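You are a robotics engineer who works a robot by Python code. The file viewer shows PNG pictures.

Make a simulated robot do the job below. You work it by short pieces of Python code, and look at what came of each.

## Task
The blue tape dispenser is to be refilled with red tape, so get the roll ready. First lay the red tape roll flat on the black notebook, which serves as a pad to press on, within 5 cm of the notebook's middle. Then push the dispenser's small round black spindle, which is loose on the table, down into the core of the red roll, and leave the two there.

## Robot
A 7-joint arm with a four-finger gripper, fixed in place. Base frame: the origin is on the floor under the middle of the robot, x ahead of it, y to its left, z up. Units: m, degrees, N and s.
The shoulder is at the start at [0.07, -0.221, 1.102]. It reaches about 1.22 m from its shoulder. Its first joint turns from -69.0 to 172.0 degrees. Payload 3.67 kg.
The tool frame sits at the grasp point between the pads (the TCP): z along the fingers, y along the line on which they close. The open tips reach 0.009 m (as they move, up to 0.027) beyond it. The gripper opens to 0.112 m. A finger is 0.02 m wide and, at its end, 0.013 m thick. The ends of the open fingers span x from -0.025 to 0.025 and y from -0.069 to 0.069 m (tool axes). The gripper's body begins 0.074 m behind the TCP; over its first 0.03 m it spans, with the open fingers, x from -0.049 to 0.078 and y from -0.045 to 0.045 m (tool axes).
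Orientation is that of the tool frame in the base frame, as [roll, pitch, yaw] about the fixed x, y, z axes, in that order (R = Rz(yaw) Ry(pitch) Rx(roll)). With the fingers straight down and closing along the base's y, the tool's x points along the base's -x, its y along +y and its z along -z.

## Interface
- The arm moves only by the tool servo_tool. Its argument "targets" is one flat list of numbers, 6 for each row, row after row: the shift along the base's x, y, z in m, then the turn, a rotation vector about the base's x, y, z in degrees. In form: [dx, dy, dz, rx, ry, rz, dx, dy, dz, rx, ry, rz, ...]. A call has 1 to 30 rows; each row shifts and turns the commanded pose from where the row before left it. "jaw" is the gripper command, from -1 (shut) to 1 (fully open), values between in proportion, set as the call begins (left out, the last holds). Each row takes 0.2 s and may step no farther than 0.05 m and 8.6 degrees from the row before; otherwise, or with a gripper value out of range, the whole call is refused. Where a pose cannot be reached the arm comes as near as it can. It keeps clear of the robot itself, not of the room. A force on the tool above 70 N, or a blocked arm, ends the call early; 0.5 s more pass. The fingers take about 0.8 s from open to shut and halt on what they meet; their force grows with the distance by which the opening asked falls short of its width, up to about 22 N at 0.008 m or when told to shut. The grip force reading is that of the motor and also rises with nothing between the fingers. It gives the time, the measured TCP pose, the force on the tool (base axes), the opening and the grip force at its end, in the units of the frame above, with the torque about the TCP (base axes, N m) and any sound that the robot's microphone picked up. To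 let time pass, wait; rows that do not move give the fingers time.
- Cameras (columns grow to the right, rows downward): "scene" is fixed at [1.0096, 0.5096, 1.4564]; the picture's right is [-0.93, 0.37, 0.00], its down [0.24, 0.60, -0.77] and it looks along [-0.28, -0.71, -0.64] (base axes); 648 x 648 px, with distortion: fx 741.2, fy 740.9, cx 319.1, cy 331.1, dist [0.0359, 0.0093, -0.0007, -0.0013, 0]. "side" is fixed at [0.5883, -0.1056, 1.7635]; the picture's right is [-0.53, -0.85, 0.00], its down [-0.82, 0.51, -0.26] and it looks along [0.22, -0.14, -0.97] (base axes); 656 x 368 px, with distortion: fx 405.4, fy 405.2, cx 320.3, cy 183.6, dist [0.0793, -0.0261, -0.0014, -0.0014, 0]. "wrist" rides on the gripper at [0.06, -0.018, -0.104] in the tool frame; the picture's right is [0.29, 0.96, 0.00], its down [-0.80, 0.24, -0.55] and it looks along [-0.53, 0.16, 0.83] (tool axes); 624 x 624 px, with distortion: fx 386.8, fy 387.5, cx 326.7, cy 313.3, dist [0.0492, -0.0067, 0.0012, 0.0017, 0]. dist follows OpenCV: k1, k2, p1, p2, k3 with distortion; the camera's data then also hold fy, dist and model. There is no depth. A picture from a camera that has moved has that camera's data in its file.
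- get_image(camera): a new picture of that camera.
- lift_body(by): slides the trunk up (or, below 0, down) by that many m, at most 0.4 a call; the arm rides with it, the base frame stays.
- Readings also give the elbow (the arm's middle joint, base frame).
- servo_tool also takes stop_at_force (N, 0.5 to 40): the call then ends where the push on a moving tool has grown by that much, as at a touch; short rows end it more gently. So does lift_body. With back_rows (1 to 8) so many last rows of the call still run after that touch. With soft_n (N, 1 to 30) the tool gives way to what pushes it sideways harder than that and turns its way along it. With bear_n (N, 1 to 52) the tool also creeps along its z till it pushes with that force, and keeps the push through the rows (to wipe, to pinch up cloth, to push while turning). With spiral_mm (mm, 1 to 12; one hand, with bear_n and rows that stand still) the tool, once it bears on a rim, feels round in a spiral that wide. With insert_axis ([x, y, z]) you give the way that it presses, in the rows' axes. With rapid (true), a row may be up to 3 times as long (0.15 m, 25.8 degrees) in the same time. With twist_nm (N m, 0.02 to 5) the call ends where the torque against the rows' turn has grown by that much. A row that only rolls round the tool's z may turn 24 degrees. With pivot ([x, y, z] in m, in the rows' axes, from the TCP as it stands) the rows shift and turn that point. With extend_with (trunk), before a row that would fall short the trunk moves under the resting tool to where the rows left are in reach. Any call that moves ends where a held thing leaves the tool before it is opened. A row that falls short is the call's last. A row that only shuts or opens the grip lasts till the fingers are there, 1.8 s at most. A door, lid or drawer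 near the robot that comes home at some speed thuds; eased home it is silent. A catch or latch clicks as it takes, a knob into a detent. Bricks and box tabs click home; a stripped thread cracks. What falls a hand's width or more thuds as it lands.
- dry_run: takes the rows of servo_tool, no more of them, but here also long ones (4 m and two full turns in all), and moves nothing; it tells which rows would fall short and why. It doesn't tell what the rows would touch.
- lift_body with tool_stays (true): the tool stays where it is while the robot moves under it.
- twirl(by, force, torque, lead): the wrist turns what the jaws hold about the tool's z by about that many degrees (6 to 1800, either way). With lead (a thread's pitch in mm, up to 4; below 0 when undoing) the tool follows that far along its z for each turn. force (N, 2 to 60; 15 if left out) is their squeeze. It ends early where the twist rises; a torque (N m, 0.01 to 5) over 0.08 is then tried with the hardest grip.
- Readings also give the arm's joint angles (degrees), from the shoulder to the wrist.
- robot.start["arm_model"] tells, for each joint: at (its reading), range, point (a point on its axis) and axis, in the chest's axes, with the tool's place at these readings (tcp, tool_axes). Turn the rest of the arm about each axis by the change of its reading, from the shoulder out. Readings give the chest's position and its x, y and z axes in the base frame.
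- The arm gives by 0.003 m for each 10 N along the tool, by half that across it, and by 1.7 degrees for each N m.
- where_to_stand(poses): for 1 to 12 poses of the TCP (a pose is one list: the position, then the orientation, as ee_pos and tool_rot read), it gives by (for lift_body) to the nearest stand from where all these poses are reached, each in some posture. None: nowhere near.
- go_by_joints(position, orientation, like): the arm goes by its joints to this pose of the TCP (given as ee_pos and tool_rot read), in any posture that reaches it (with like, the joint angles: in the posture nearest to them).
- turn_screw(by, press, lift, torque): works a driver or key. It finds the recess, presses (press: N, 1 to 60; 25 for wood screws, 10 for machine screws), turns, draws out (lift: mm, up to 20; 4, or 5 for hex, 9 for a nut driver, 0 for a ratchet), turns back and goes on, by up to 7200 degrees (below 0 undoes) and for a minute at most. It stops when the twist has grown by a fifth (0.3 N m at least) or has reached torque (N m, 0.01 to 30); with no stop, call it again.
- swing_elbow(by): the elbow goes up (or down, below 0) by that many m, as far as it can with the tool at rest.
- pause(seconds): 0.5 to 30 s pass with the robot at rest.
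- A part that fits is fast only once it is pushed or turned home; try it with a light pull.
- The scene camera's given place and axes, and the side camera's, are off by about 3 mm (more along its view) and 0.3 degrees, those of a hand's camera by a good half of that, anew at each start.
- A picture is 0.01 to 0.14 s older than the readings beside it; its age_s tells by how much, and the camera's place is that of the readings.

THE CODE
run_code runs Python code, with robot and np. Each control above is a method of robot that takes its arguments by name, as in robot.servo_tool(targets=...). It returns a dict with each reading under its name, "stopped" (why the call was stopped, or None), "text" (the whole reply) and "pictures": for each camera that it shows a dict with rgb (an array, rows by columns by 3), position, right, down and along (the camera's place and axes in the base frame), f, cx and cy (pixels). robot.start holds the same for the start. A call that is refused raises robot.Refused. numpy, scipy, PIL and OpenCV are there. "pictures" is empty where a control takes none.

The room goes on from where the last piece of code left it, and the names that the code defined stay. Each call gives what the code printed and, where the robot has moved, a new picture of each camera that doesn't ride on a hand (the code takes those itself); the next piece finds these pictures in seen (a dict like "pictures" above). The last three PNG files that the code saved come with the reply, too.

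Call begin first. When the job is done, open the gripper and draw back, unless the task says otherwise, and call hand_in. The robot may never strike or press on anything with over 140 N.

Request:
begin()

```text
The code runs in /workdir/runs/start0.
clock: 0.0
ee_pos: [0.6903, 0.2504, 0.9633]
tool_rot: [-180.0, -0.1, 180.0]
wrist_force: [0.1, -0.1, -0.7]
ft_torque: [0.02, 0.0, 0.01]
grip_width: 0.112
grip_force: 0.1
joint angles: [110.1, 2.1, 74.7, 85.6, 111.6, 78.0, -101.4]
elbow: [0.5605, -0.2034, 1.2724]
trunk travel left (down, up): [-0.55, 0.29]
chest position: [-0.0003, -0.0001, 1.1021]
chest axes: [[1.0, 0.0002, -0.0002], [-0.0002, 1.0, 0.0001], [0.0002, -0.0001, 1.0]]
at 0 s; pictures: scene, side
```

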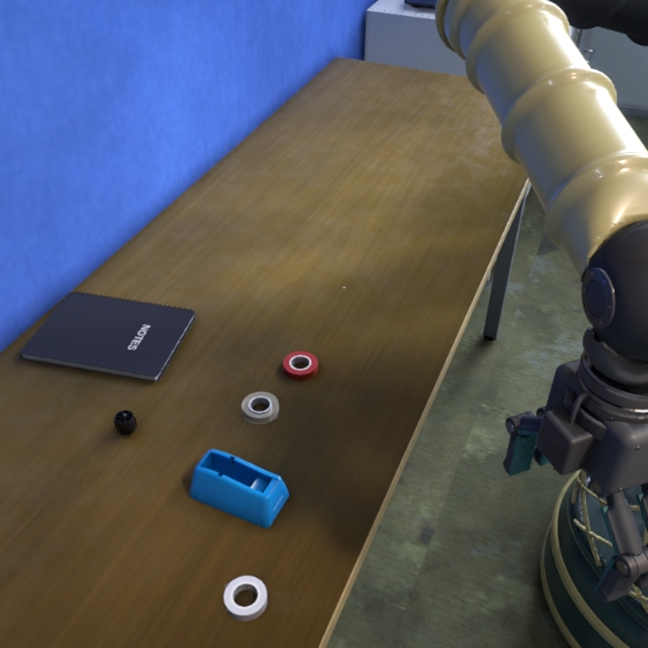

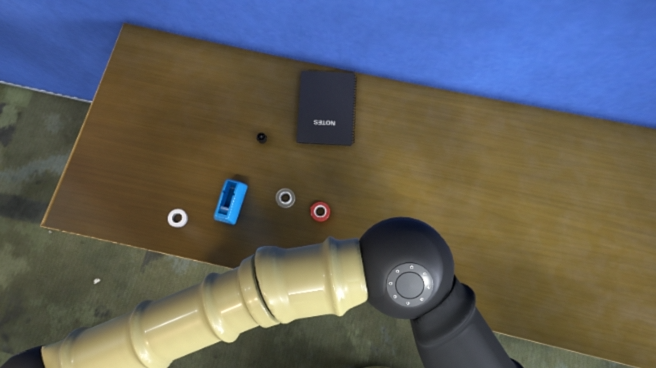

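```python
import cv2, json
from PIL import Image
st=robot.start
for k,v in st.items():
    if k!='pictures': print(k, v)
for c,p in st['pictures'].items():
    print(c,{k:(v if k!='rgb' else v.shape) for k,v in p.items()})
w=robot.get_image(camera='wrist')
print(w.keys())
for c,p in w['pictures'].items():
    print(c,{k:(v if k!='rgb' else v.shape) for k,v in p.items()})
    Image.fromarray(p['rgb']).save('w0.png')
s=st['pictures']['scene']['rgb']
Image.fromarray(s[270:648,0:380]).resize((1140,1134),Image.BICUBIC).save('s0.png')
s=st['pictures']['side']['rgb']
Image.fromarray(s[50:250,150:400]).resize((1250,1000),Image.BICUBIC).save('d0.png')
```

```text
stopped None
text clock: 0.0
ee_pos: [0.6903, 0.2504, 0.9633]
tool_rot: [-180.0, -0.1, 180.0]
wrist_force: [0.1, -0.1, -0.7]
ft_torque: [0.02, 0.0, 0.01]
grip_width: 0.112
grip_force: 0.1
joint angles: [110.1, 2.1, 74.7, 85.6, 111.6, 78.0, -101.4]
elbow: [0.5605, -0.2034, 1.2724]
trunk travel left (down, up): [-0.55, 0.29]
chest position: [-0.0003, -0.0001, 1.1021]
chest axes: [[1.0, 0.0002, -0.0002], [-0.0002, 1.0, 0.0001], [0.0002, -0.0001, 1.0]]
clock 0.0
ee_pos [0.6903, 0.2504, 0.9633]
tool_rot [-180.0, -0.1, 180.0]
wrist_force [0.1, -0.1, -0.7]
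ft_torque [0.02, 0.0, 0.01]
grip_width 0.112
grip_force 0.1
joint angles [110.1, 2.1, 74.7, 85.6, 111.6, 78.0, -101.4]
elbow [0.5605, -0.2034, 1.2724]
trunk travel left (down, up) [-0.55, 0.29]
chest position [-0.0003, -0.0001, 1.1021]
chest axes [[1.0, 0.0002, -0.0002], [-0.0002, 1.0, 0.0001], [0.0002, -0.0001, 1.0]]
arm_model {'at': [110.11, 2.06, 74.75, 85.63, 111.59, 77.98, -101.42], 'range': [[-66.0, 170.0], [-23.0, 147.0], [-147.0, 147.0], [2.0, 144.0], [-164.0, 164.0], [-115.0, 115.0], [-172.0, 172.0]], 'point': [[0.0698, -0.1361, 0.0001], [0.0698, -0.2214, 0.0001], [0.2161, -0.227, 0.0538], [0.5622, -0.2048, 0.1703], [0.6259, -0.0616, 0.1515], [0.6893, 0.2513, 0.0835], [0.6893, 0.2513, 0.0285]], 'axis': [[0.0, -1.0, 0.0001], [0.344, -0.0001, -0.939], [0.9384, -0.0359, 0.3438], [-0.323, 0.263, 0.9091], [0.1942, 0.9586, -0.2083], [-0.9801, 0.1983, -0.0009], [0.0009, -0.0002, -1.0]], 'slides': [False, False, False, False, False, False, False], 'tcp': [0.6895, 0.2513, -0.138], 'tool_axes': [[-1.0, 0.0004, -0.0009], [0.0004, 1.0, -0.0002], [0.0009, -0.0002, -1.0]]}
scene {'position': array([1.0096, 0.5096, 1.4564]), 'right': array([-0.9301,  0.3673,  0.    ]), 'down': array([ 0.2361,  0.598 , -0.7659]), 'along': array([-0.2813, -0.7124, -0.643 ]), 'f': 741.2, 'cx': 319.1, 'cy': 331.1, 'fy': 740.9, 'dist': array([ 0.0359,  0.0093, -0.0007, -0.0013,  0.    ]), 'model': 'radial', 'age_s': 0.092, 'rgb': (648, 648, 3)}
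wrist {'position': array([0.6306, 0.233 , 1.0687]), 'right': array([-2.876e-01,  9.577e-01, -1.000e-04]), 'down': array([0.7977, 0.2396, 0.5534]), 'along': array([ 0.53 ,  0.159, -0.833]), 'f': 386.8, 'cx': 326.7, 'cy': 313.3, 'fy': 387.5, 'dist': array([ 0.0492, -0.0067,  0.0012,  0.0017,  0.    ]), 'model': 'radial', 'age_s': 0.098, 'rgb': (624, 624, 3)}
side {'position': array([ 0.5883, -0.1056,  1.7635]), 'right': array([-0.5314, -0.8472,  0.    ]), 'down': array([-0.8183,  0.5133, -0.2587]), 'along': array([ 0.2192, -0.1375, -0.966 ]), 'f': 405.4, 'cx': 320.3, 'cy': 183.6, 'fy': 405.2, 'dist': array([ 0.0793, -0.0261, -0.0014, -0.0014,  0.    ]), 'model': 'radial', 'age_s': 0.117, 'rgb': (368, 656, 3)}
dict_keys(['stopped', 'text', 'taken', 'pictures'])
wrist {'position': array([0.6306, 0.233 , 1.0687]), 'right': array([-2.876e-01,  9.577e-01, -1.000e-04]), 'down': array([0.7977, 0.2396, 0.5534]), 'along': array([ 0.53 ,  0.159, -0.833]), 'f': 386.8, 'cx': 326.7, 'cy': 313.3, 'fy': 387.5, 'dist': array([ 0.0492, -0.0067,  0.0012,  0.0017,  0.    ]), 'model': 'radial', 'age_s': 0.098, 'rgb': (624, 624, 3)}
at 0 s; pictures: w0.png, s0.png, d0.png
```

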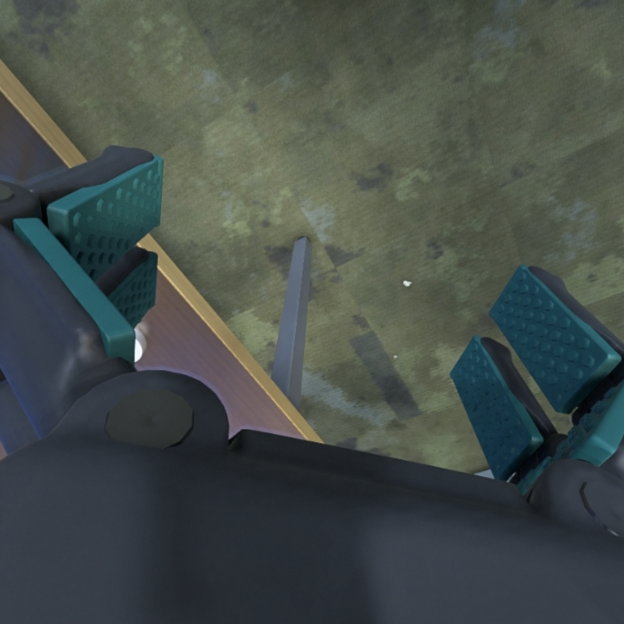

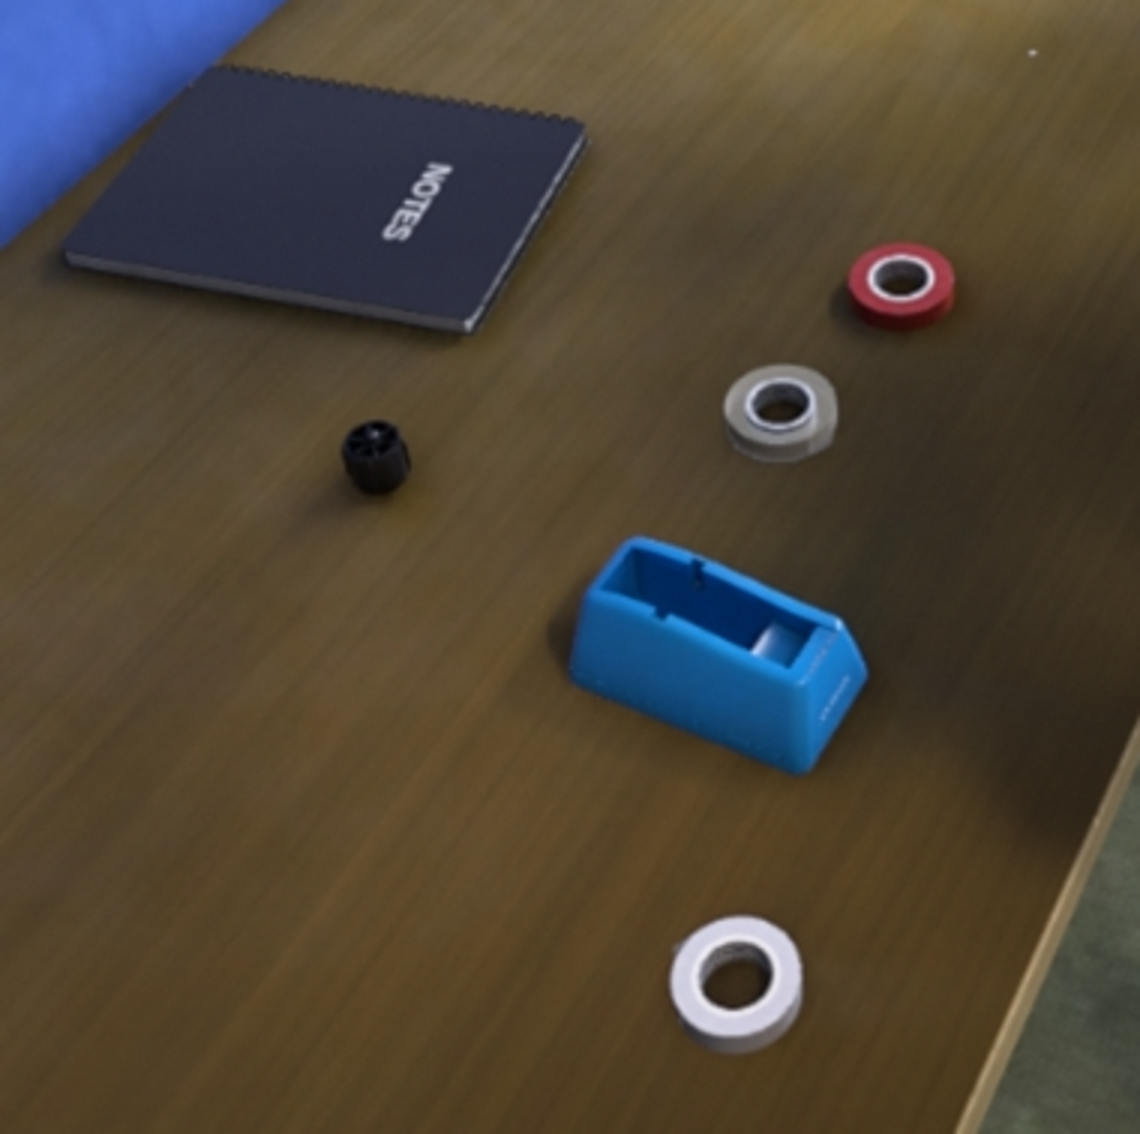

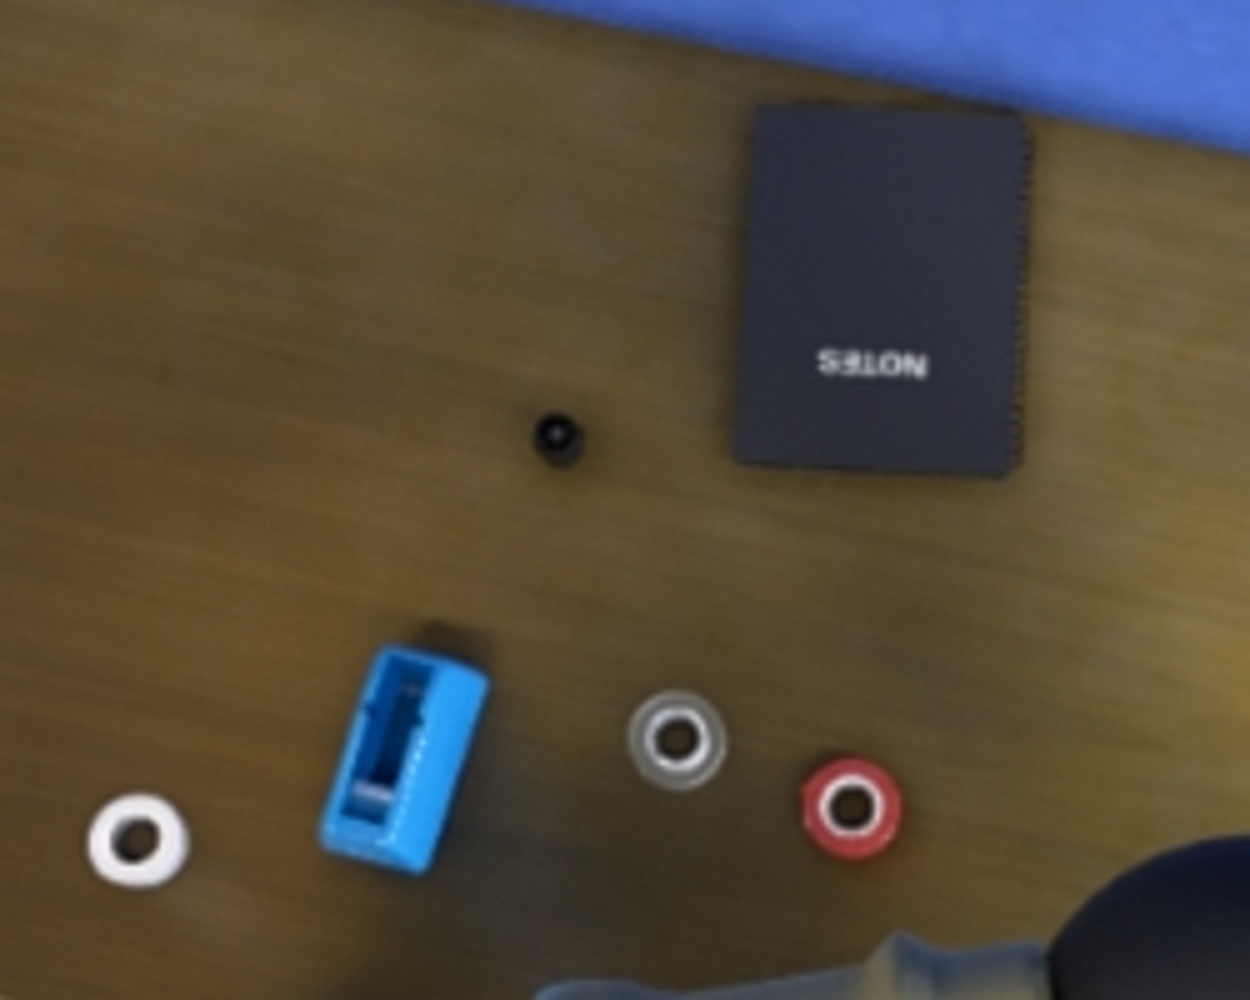

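```python
from scipy.spatial.transform import Rotation as Rot
def KD(p): return np.array([[p['f'],0,p['cx']],[0,p['fy'],p['cy']],[0,0,1.]]), np.array(p['dist'],float)
def RC(p):
    M=np.array([p['right'],p['down'],p['along']],float)
    u,_,vt=np.linalg.svd(M); return u@vt
def ray(p,u,v):
    K,D=KD(p)
    x=cv2.undistortPoints(np.array([[[u,v]]],float),K,D)[0,0]
    d=RC(p).T@np.array([x[0],x[1],1.]); return np.array(p['position'],float), d/np.linalg.norm(d)
def proj(p,X):
    K,D=KD(p); X=np.atleast_2d(np.array(X,float))
    Xc=(RC(p)@(X-np.array(p['position'])).T).T
    return cv2.projectPoints(Xc.reshape(-1,1,3),np.zeros(3),np.zeros(3),K,D)[0].reshape(-1,2)
def onz(p,u,v,z):
    o,d=ray(p,u,v); return o+d*(z-o[2])/d[2]
def tri(obs):
    A=np.zeros((3,3));b=np.zeros(3);rs=[]
    for p,u,v in obs:
        o,d=ray(p,u,v);M=np.eye(3)-np.outer(d,d);A+=M;b+=M@o;rs.append((M,o))
    X=np.linalg.solve(A,b)
    return X,[round(float(np.linalg.norm(M@(X-o))),4) for M,o in rs]
np.set_printoptions(precision=4,suppress=True)
S0=st['pictures']['scene'];D0=st['pictures']['side']
def s_(u,v): return (S0,(u+.5)/3-.5,(v+.5)/3-.5+270)
def d_(u,v): return (D0,(u+.5)/5-.5+150,(v+.5)/5-.5+50)
pts={'red':((901,277),(852,806)),'clear':((781,403),(677,738)),'white':((736,976),(135,841)),'spin':((376,435),(557,433)),
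'nb1':((66,252),(757,105)),'nb2':((468,322),(733,461)),'nb3':((585,125),(1018,476)),'nb4':((218,68),(1026,115)),
'disp_tl':((588,592),(383,647))}
for k,(a,b) in pts.items(): print(k,*tri([s_(*a),d_(*b)]))
```

```text
red [ 0.7553 -0.2095  0.7607] [0.001, 0.001]
clear [ 0.8322 -0.153   0.7603] [0.0011, 0.0011]
white [0.9301 0.1004 0.76  ] [0.0007, 0.0007]
spin [ 0.9998 -0.1827  0.7766] [0.0018, 0.0018]
nb1 [ 1.1134 -0.3732  0.7592] [0.0033, 0.0033]
nb2 [ 0.9468 -0.2555  0.758 ] [0.0001, 0.0001]
nb3 [ 0.861  -0.3791  0.7556] [0.0004, 0.0004]
nb4 [ 1.0294 -0.4949  0.7588] [0.0039, 0.0039]
disp_tl [ 0.9401 -0.0523  0.7947] [0.0014, 0.0014]
at 0 s; pictures: none, as the robot has not moved
```

```python
for a in [(480,0),(1250,155)]: print('wall',onz(*d_(*a),0.747))
for a in [(123,24),(42,227),(655,128)]: print('table',onz(D0,*a,0.747))
last=dict(st)
def Rm(rpy): return Rot.from_euler('xyz',rpy,degrees=True)
cmd={'p':np.array(st['ee_pos'],float),'R':Rm(st['tool_rot'])}
def Rdown(yaw): # yaw=0: closing along base y, tool x along base -x
    return Rot.from_euler('z',yaw,degrees=True)*Rm([180,0,180])
def rows_to(p,R=None,step=0.03,astep=6,p0=None,R0=None):
    p0=np.array(last['ee_pos']) if p0 is None else p0
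    R0=Rm(last['tool_rot']) if R0 is None else R0
    d=np.array(p,float)-p0
    rv=np.zeros(3) if R is None else (R*R0.inv()).as_rotvec(degrees=True)
    n=max(1,int(np.ceil(max(np.linalg.norm(d)/step,np.linalg.norm(rv)/astep))))
    return [list(np.r_[d/n,rv/n])]*n
def show(r):
    print({k:r.get(k) for k in ['clock','ee_pos','tool_rot','wrist_force','ft_torque','grip_width','grip_force','joint angles','elbow','stopped']})
def servo(rows,verbose=True,**kw):
    global last
    r=robot.servo_tool(targets=[float(x) for row in rows for x in row],**kw)
    last=r
    if verbose: print(r['text'])
    return r
def dry(rows): 
    r=robot.dry_run(targets=[float(x) for row in rows for x in row]); print(r['text']); return r
for yaw in [0,-30]:
    print('yaw',yaw)
    p0=np.array(st['ee_pos']);R0=Rm(st['tool_rot']);rows=[]
    for p in [(0.755,-0.21,0.93),(0.755,-0.21,0.76),(0.755,-0.21,0.85),(0.98,-0.37,0.85),(0.98,-0.37,0.77),(0.98,-0.37,0.85),(1.0,-0.183,0.85),(1.0,-0.183,0.76)]:
        rows+=rows_to(p,Rdown(yaw),step=10,astep=400,p0=p0,R0=R0);p0=np.array(p);R0=Rdown(yaw)
    dry(rows)
```

```text
wall [ 1.2607 -0.2798  0.747 ]
wall [ 0.9519 -0.5924  0.747 ]
table [ 1.5069 -0.0274  0.747 ]
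table [1.0867 0.3848 0.747 ]
table [ 0.4833 -1.0642  0.747 ]
yaw 0
every row is in reach
yaw -30
every row is in reach
at 0 s; pictures: scene, side
```

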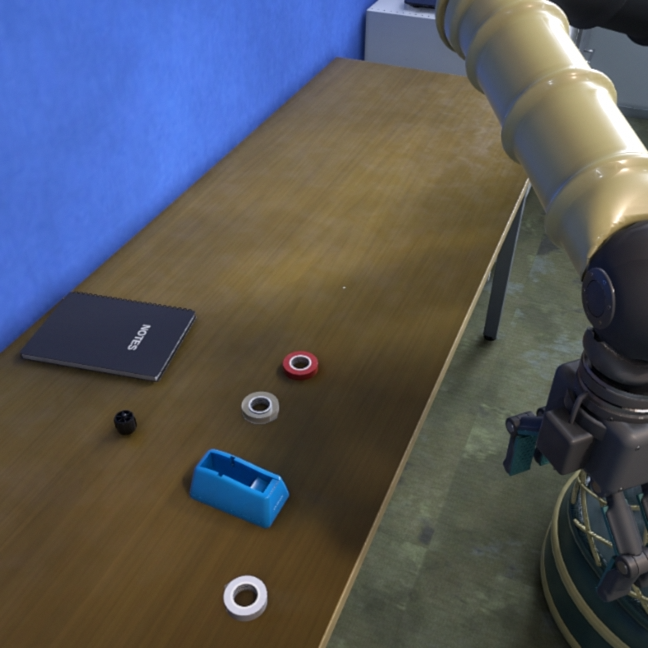

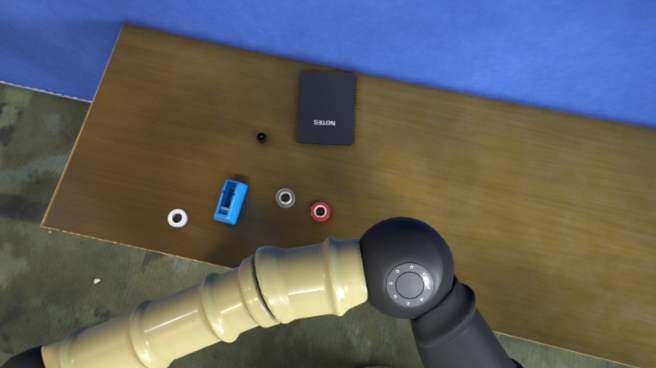

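```python
def goto(p,R=None,step=0.03,astep=6,verbose=True,**kw):
    rows=rows_to(p,R,step,astep)
    r=None
    while rows:
        r=servo(rows[:30],verbose=False,**kw); rows=rows[30:]
        if r['stopped']: break
    if verbose: print(r['text'])
    return r
W={}
def wrist(name,save=True,crop=None,scale=1):
    p=robot.get_image(camera='wrist')['pictures']['wrist']; p['tcp']=np.array(last['ee_pos']); p['rot']=np.array(last['tool_rot']); W[name]=p
    if save:
        im=p['rgb'] if crop is None else p['rgb'][crop[1]:crop[3],crop[0]:crop[2]]
        Image.fromarray(im).resize((int(im.shape[1]*scale),int(im.shape[0]*scale)),Image.BICUBIC).save(name+'.png')
    return p
r=goto((0.755,-0.21,0.93),Rdown(-45))
robot.pause(seconds=0.5)
wrist('w1',scale=2);
```

```text
clock: 3.9
ee_pos: [0.7537, -0.2091, 0.9281]
tool_rot: [180.0, 0.2, 134.9]
wrist_force: [0.1, 0.7, 0.2]
ft_torque: [-0.02, -0.03, 0.04]
grip_width: 0.112
grip_force: 0.1
joint angles: [115.9, 43.3, 60.4, 102.3, 106.0, 75.7, -82.9]
elbow: [0.4379, -0.553, 1.2594]
joints allow a turn about the tool's z of: [290.0, -90.0]
trunk travel left (down, up): [-0.55, 0.29]
chest position: [-0.0004, -0.0002, 1.1021]
chest axes: [[1.0, 0.0001, 0.0], [-0.0001, 1.0, 0.0002], [0.0, -0.0002, 1.0]]
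at 4 s; pictures: scene, side, w1.png
```

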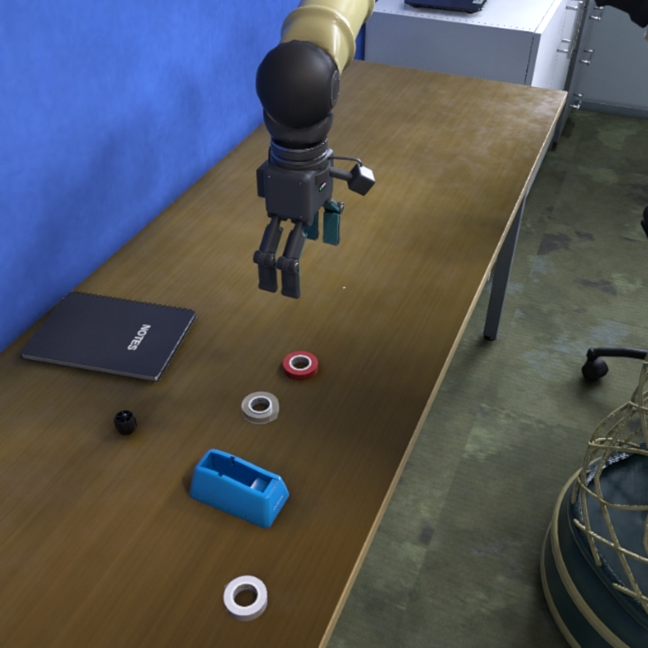

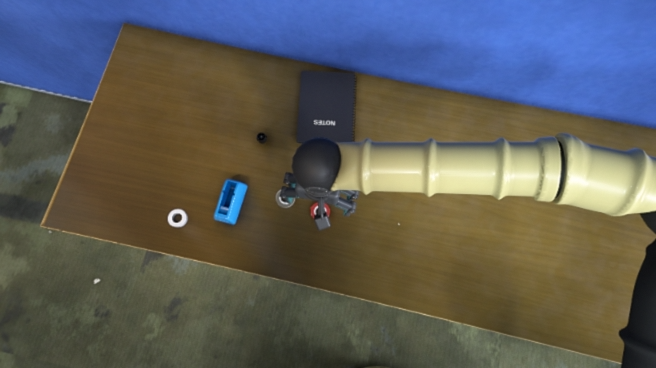

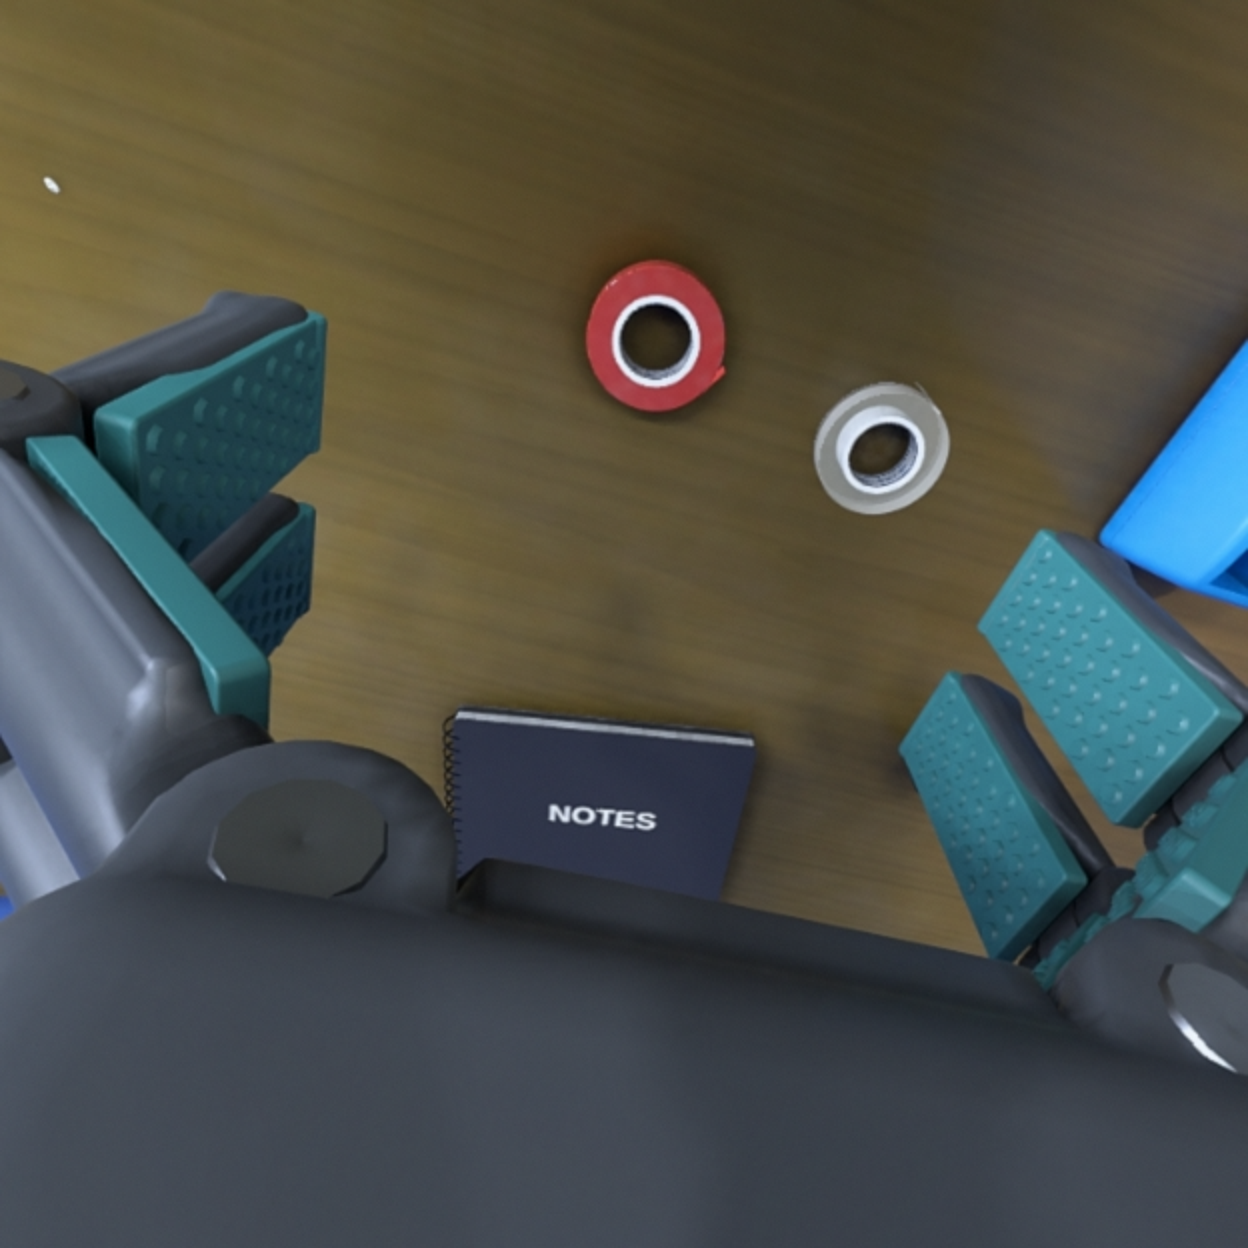

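```python
print(onz(W['w1'],656/2-.25,341/2-.25,0.76))
goto((0.755,-0.21,0.83),Rdown(-45)); robot.pause(seconds=0.5)
wrist('w2',scale=2);
goto((0.755,-0.21,0.88),Rdown(-45),verbose=False)
goto((0.99,-0.183,0.88),Rdown(-45),verbose=False); robot.pause(seconds=0.5)
wrist('w3',scale=2);
goto((0.99,-0.183,0.825),Rdown(-45)); robot.pause(seconds=0.5)
wrist('w4',scale=2);
```

```text
[ 0.7573 -0.2116  0.76  ]
clock: 5.6
ee_pos: [0.7559, -0.2086, 0.8323]
tool_rot: [179.8, -0.1, 135.1]
wrist_force: [0.3, 1.2, 0.3]
ft_torque: [0.01, 0.01, -0.03]
grip_width: 0.112
grip_force: 0.1
joint angles: [109.8, 42.3, 57.3, 102.1, 101.1, 68.6, -81.6]
elbow: [0.4586, -0.55, 1.2203]
joints allow a turn about the tool's z of: [290.0, -90.0]
trunk travel left (down, up): [-0.55, 0.29]
chest position: [-0.0004, -0.0004, 1.1022]
chest axes: [[1.0, -0.0001, -0.0001], [0.0001, 1.0, 0.0004], [0.0001, -0.0004, 1.0]]
clock: 11.2
ee_pos: [0.9904, -0.1863, 0.8242]
tool_rot: [179.7, -0.1, 134.7]
wrist_force: [-0.3, -0.3, 0.4]
ft_torque: [0.01, -0.01, 0.01]
grip_width: 0.112
grip_force: 0.0
joint angles: [98.0, 21.3, 63.1, 54.4, 110.8, 75.2, -106.0]
elbow: [0.5628, -0.3802, 1.1576]
joints allow a turn about the tool's z of: [290.0, -60.0]
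trunk travel left (down, up): [-0.55, 0.29]
chest position: [-0.0003, -0.0006, 1.1022]
chest axes: [[1.0, 0.0, -0.0002], [0.0, 1.0, 0.0006], [0.0002, -0.0006, 1.0]]
at 12 s; pictures: scene, side, w2.png, w3.png, w4.png
```

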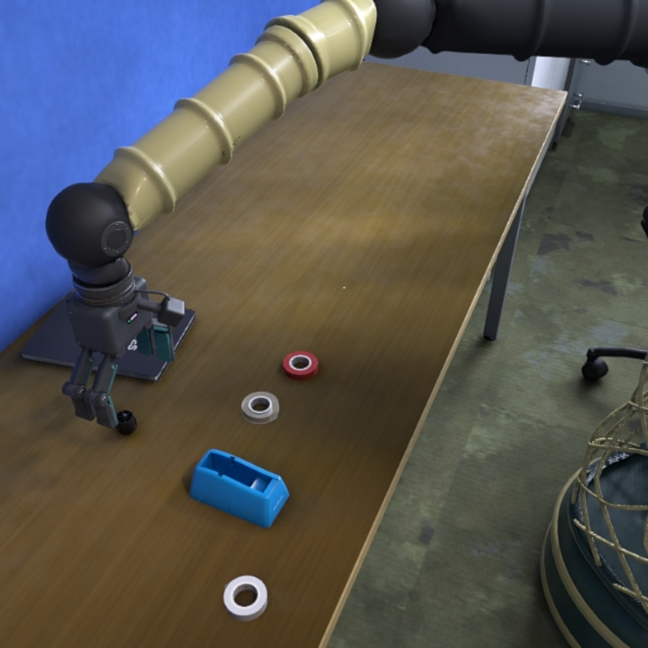

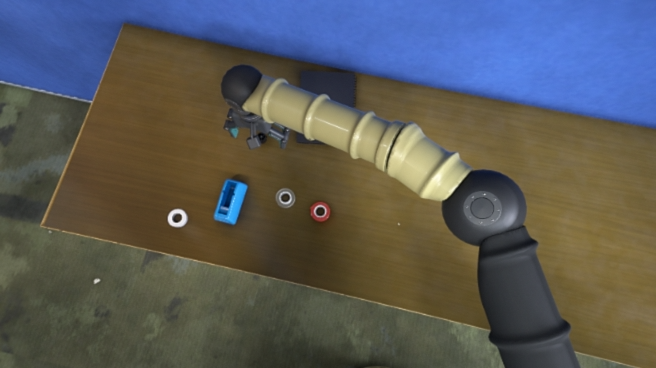

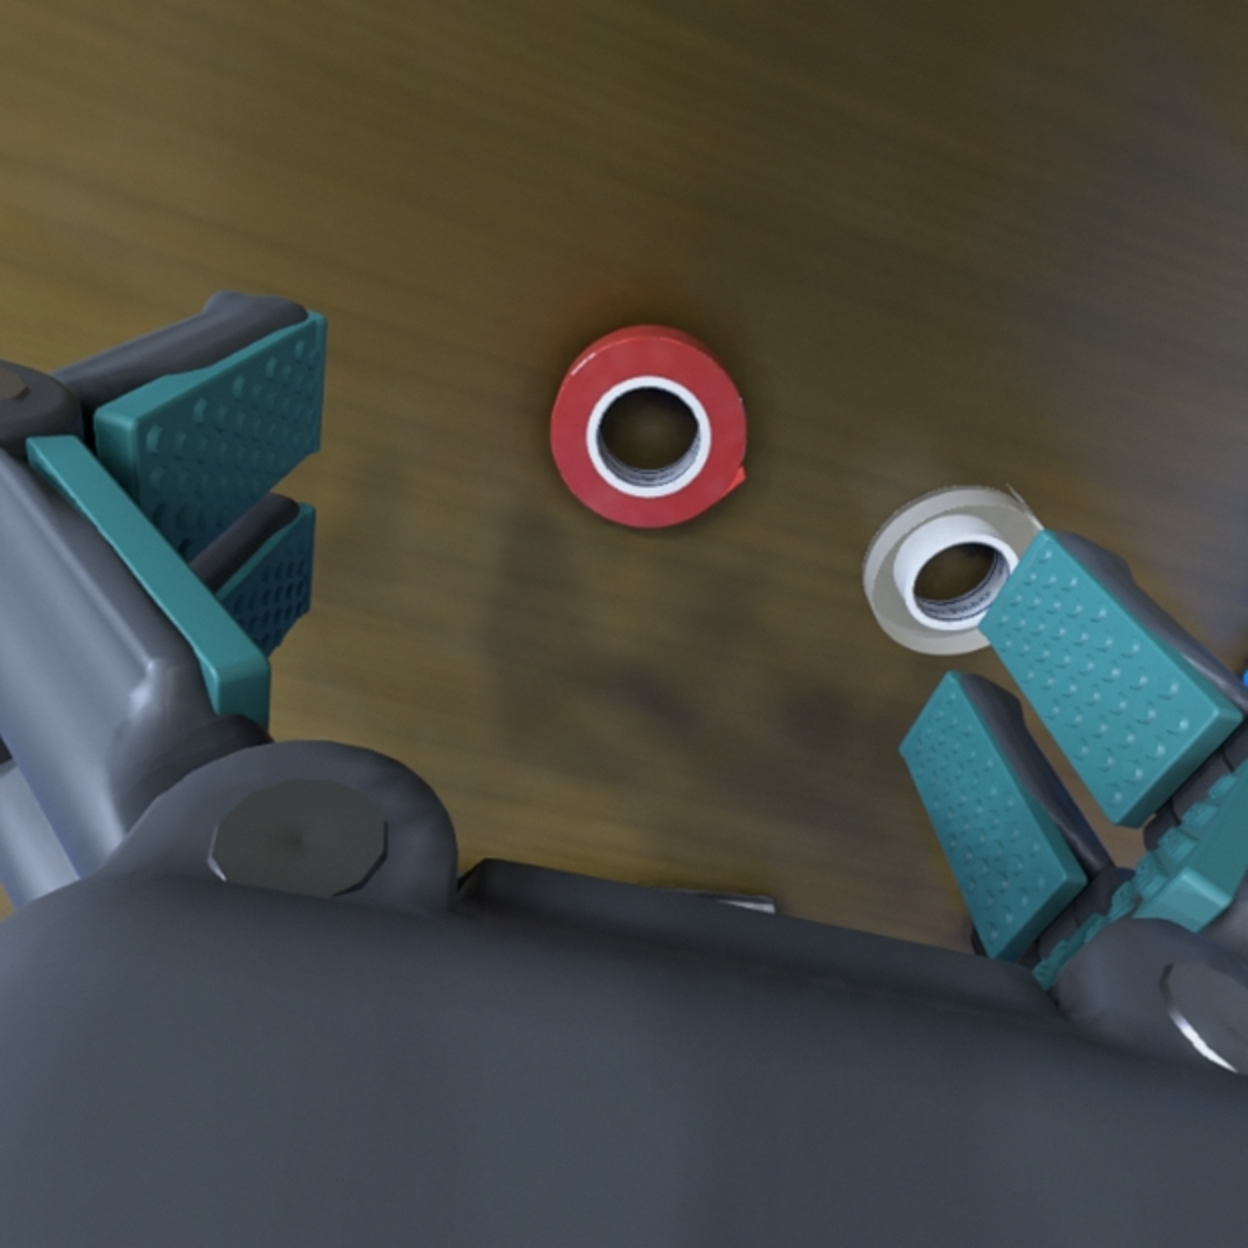

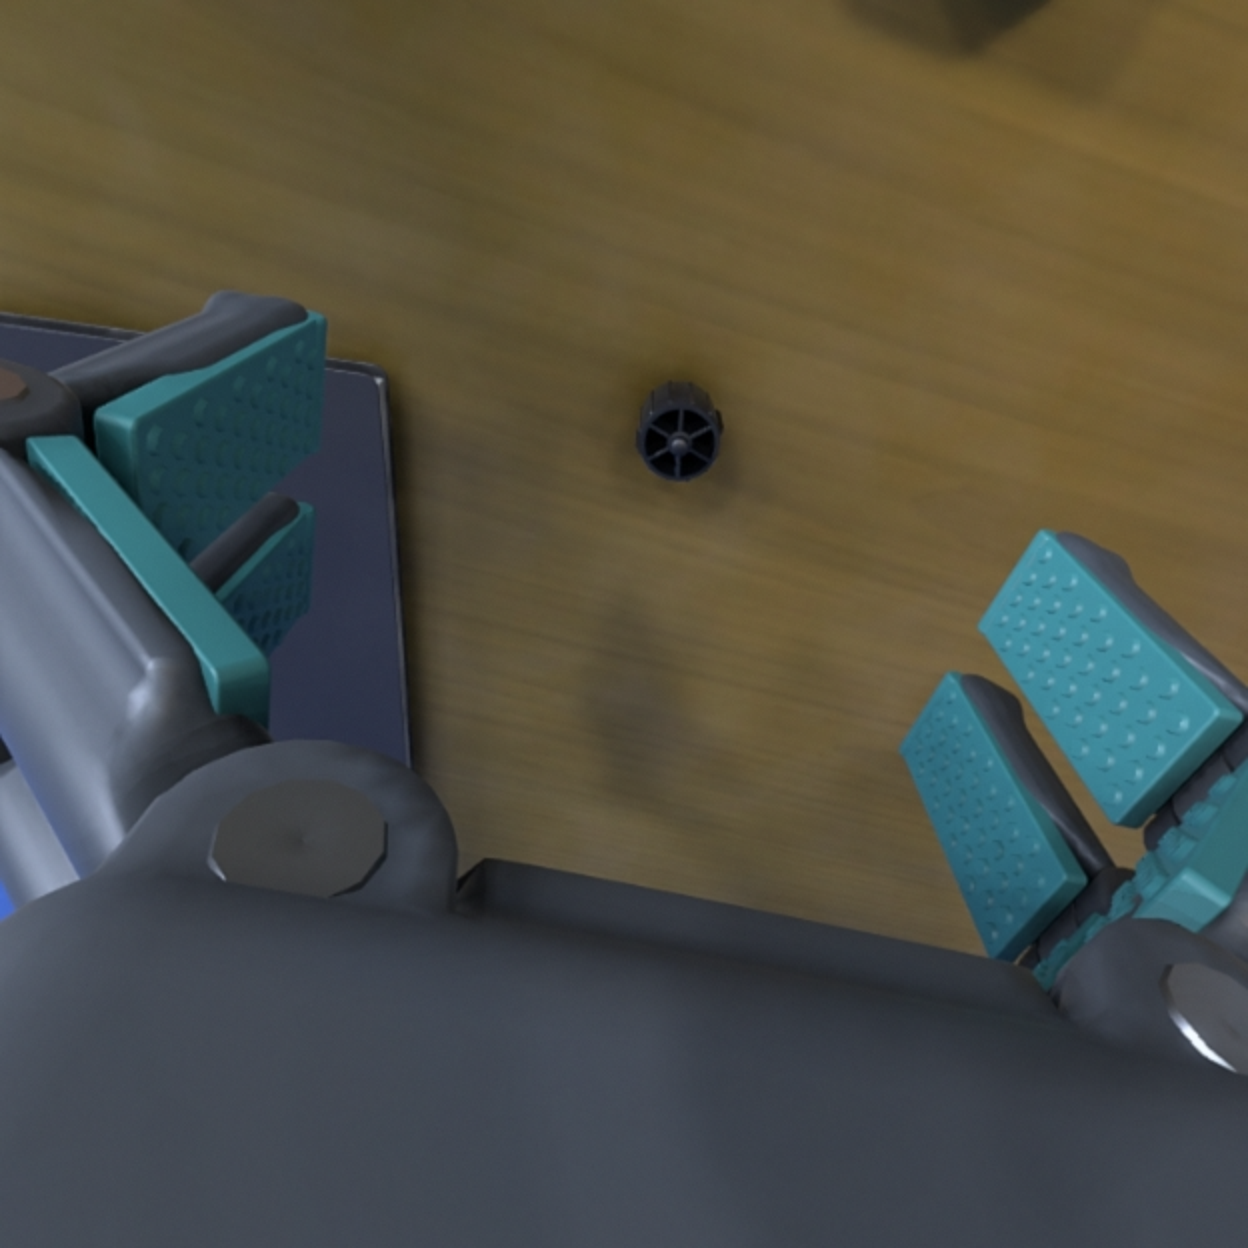

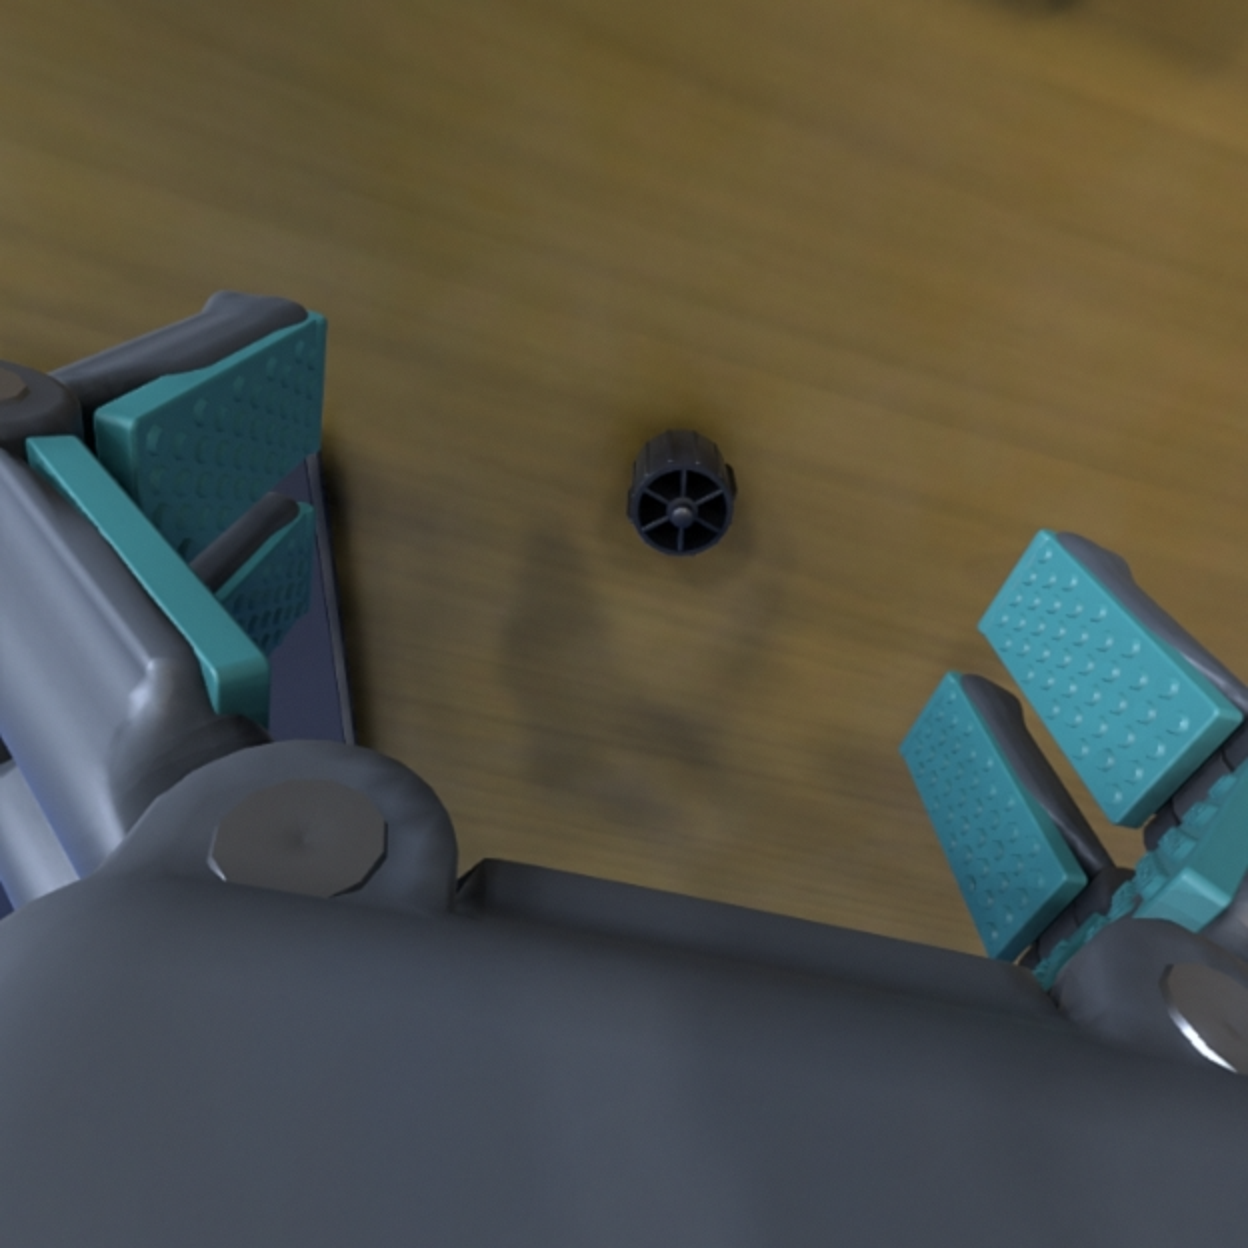

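```python
def settle(t=0.5,verbose=True):
    global last
    last=robot.pause(seconds=t)
    if verbose: show(last)
    return last
def zoom(p,c,half,name,size=900,gamma=1.0,marks=None):
    u,v=int(round(c[0])),int(round(c[1]))
    im=p['rgb'][max(v-half,0):v+half,max(u-half,0):u+half].astype(float)/255
    im=(im**gamma*255).astype(np.uint8)
    s=size/(2*half)
    im=cv2.resize(im,None,fx=s,fy=s,interpolation=cv2.INTER_CUBIC)
    u0,v0=max(u-half,0),max(v-half,0)
    if marks is not None:
        for col,pts in marks:
            for q in pts:
                cv2.circle(im,(int(round((q[0]-u0+.5)*s-.5)),int(round((q[1]-v0+.5)*s-.5))),2,col,-1)
    if name: Image.fromarray(im).save(name+'.png'); print(name,'origin',u0,v0,'scale',s)
    return im
settle()
zoom(W['w4'],(341,247),45,'z1',gamma=0.55)
goto((0.99,-0.183,0.825),Rdown(-100),verbose=False); settle()
p=wrist('w5',save=False); zoom(p,proj(p,(1.0,-0.183,0.765))[0],45,'z2',gamma=0.55)
goto((0.99,-0.183,0.825),Rdown(10),verbose=False); settle()
p=wrist('w6',save=False); zoom(p,proj(p,(1.0,-0.183,0.765))[0],45,'z3',gamma=0.55);
```

```text
{'clock': 12.2, 'ee_pos': [0.9905, -0.1862, 0.8242], 'tool_rot': [179.7, 0.0, 134.7], 'wrist_force': [0.1, 0.4, -1.0], 'ft_torque': [-0.02, 0.03, 0.0], 'grip_width': 0.112, 'grip_force': 0.2, 'joint angles': [98.1, 21.3, 63.1, 54.4, 110.8, 75.2, -106.0], 'elbow': [0.5628, -0.3802, 1.1576], 'stopped': None}
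z1 origin 296 202 scale 10.0
{'clock': 15.1, 'ee_pos': [0.9888, -0.181, 0.8255], 'tool_rot': [-180.0, 0.0, 79.8], 'wrist_force': [-0.3, -0.9, 0.8], 'ft_torque': [-0.02, 0.03, 0.01], 'grip_width': 0.112, 'grip_force': 0.0, 'joint angles': [99.7, 20.2, 59.1, 54.5, 114.3, 73.9, -51.6], 'elbow': [0.5682, -0.3725, 1.1669], 'stopped': None}
z2 origin 305 187 scale 10.0
{'clock': 19.8, 'ee_pos': [0.9896, -0.1838, 0.8262], 'tool_rot': [179.9, 0.3, -169.8], 'wrist_force': [-0.6, 0.2, -0.4], 'ft_torque': [0.02, -0.01, -0.01], 'grip_width': 0.112, 'grip_force': 0.0, 'joint angles': [96.1, 22.1, 68.1, 54.5, 106.2, 77.4, -160.7], 'elbow': [0.5646, -0.3874, 1.1405], 'stopped': None}
z3 origin 277 197 scale 10.0
at 20 s; pictures: scene, side, z1.png, z2.png, z3.png
```

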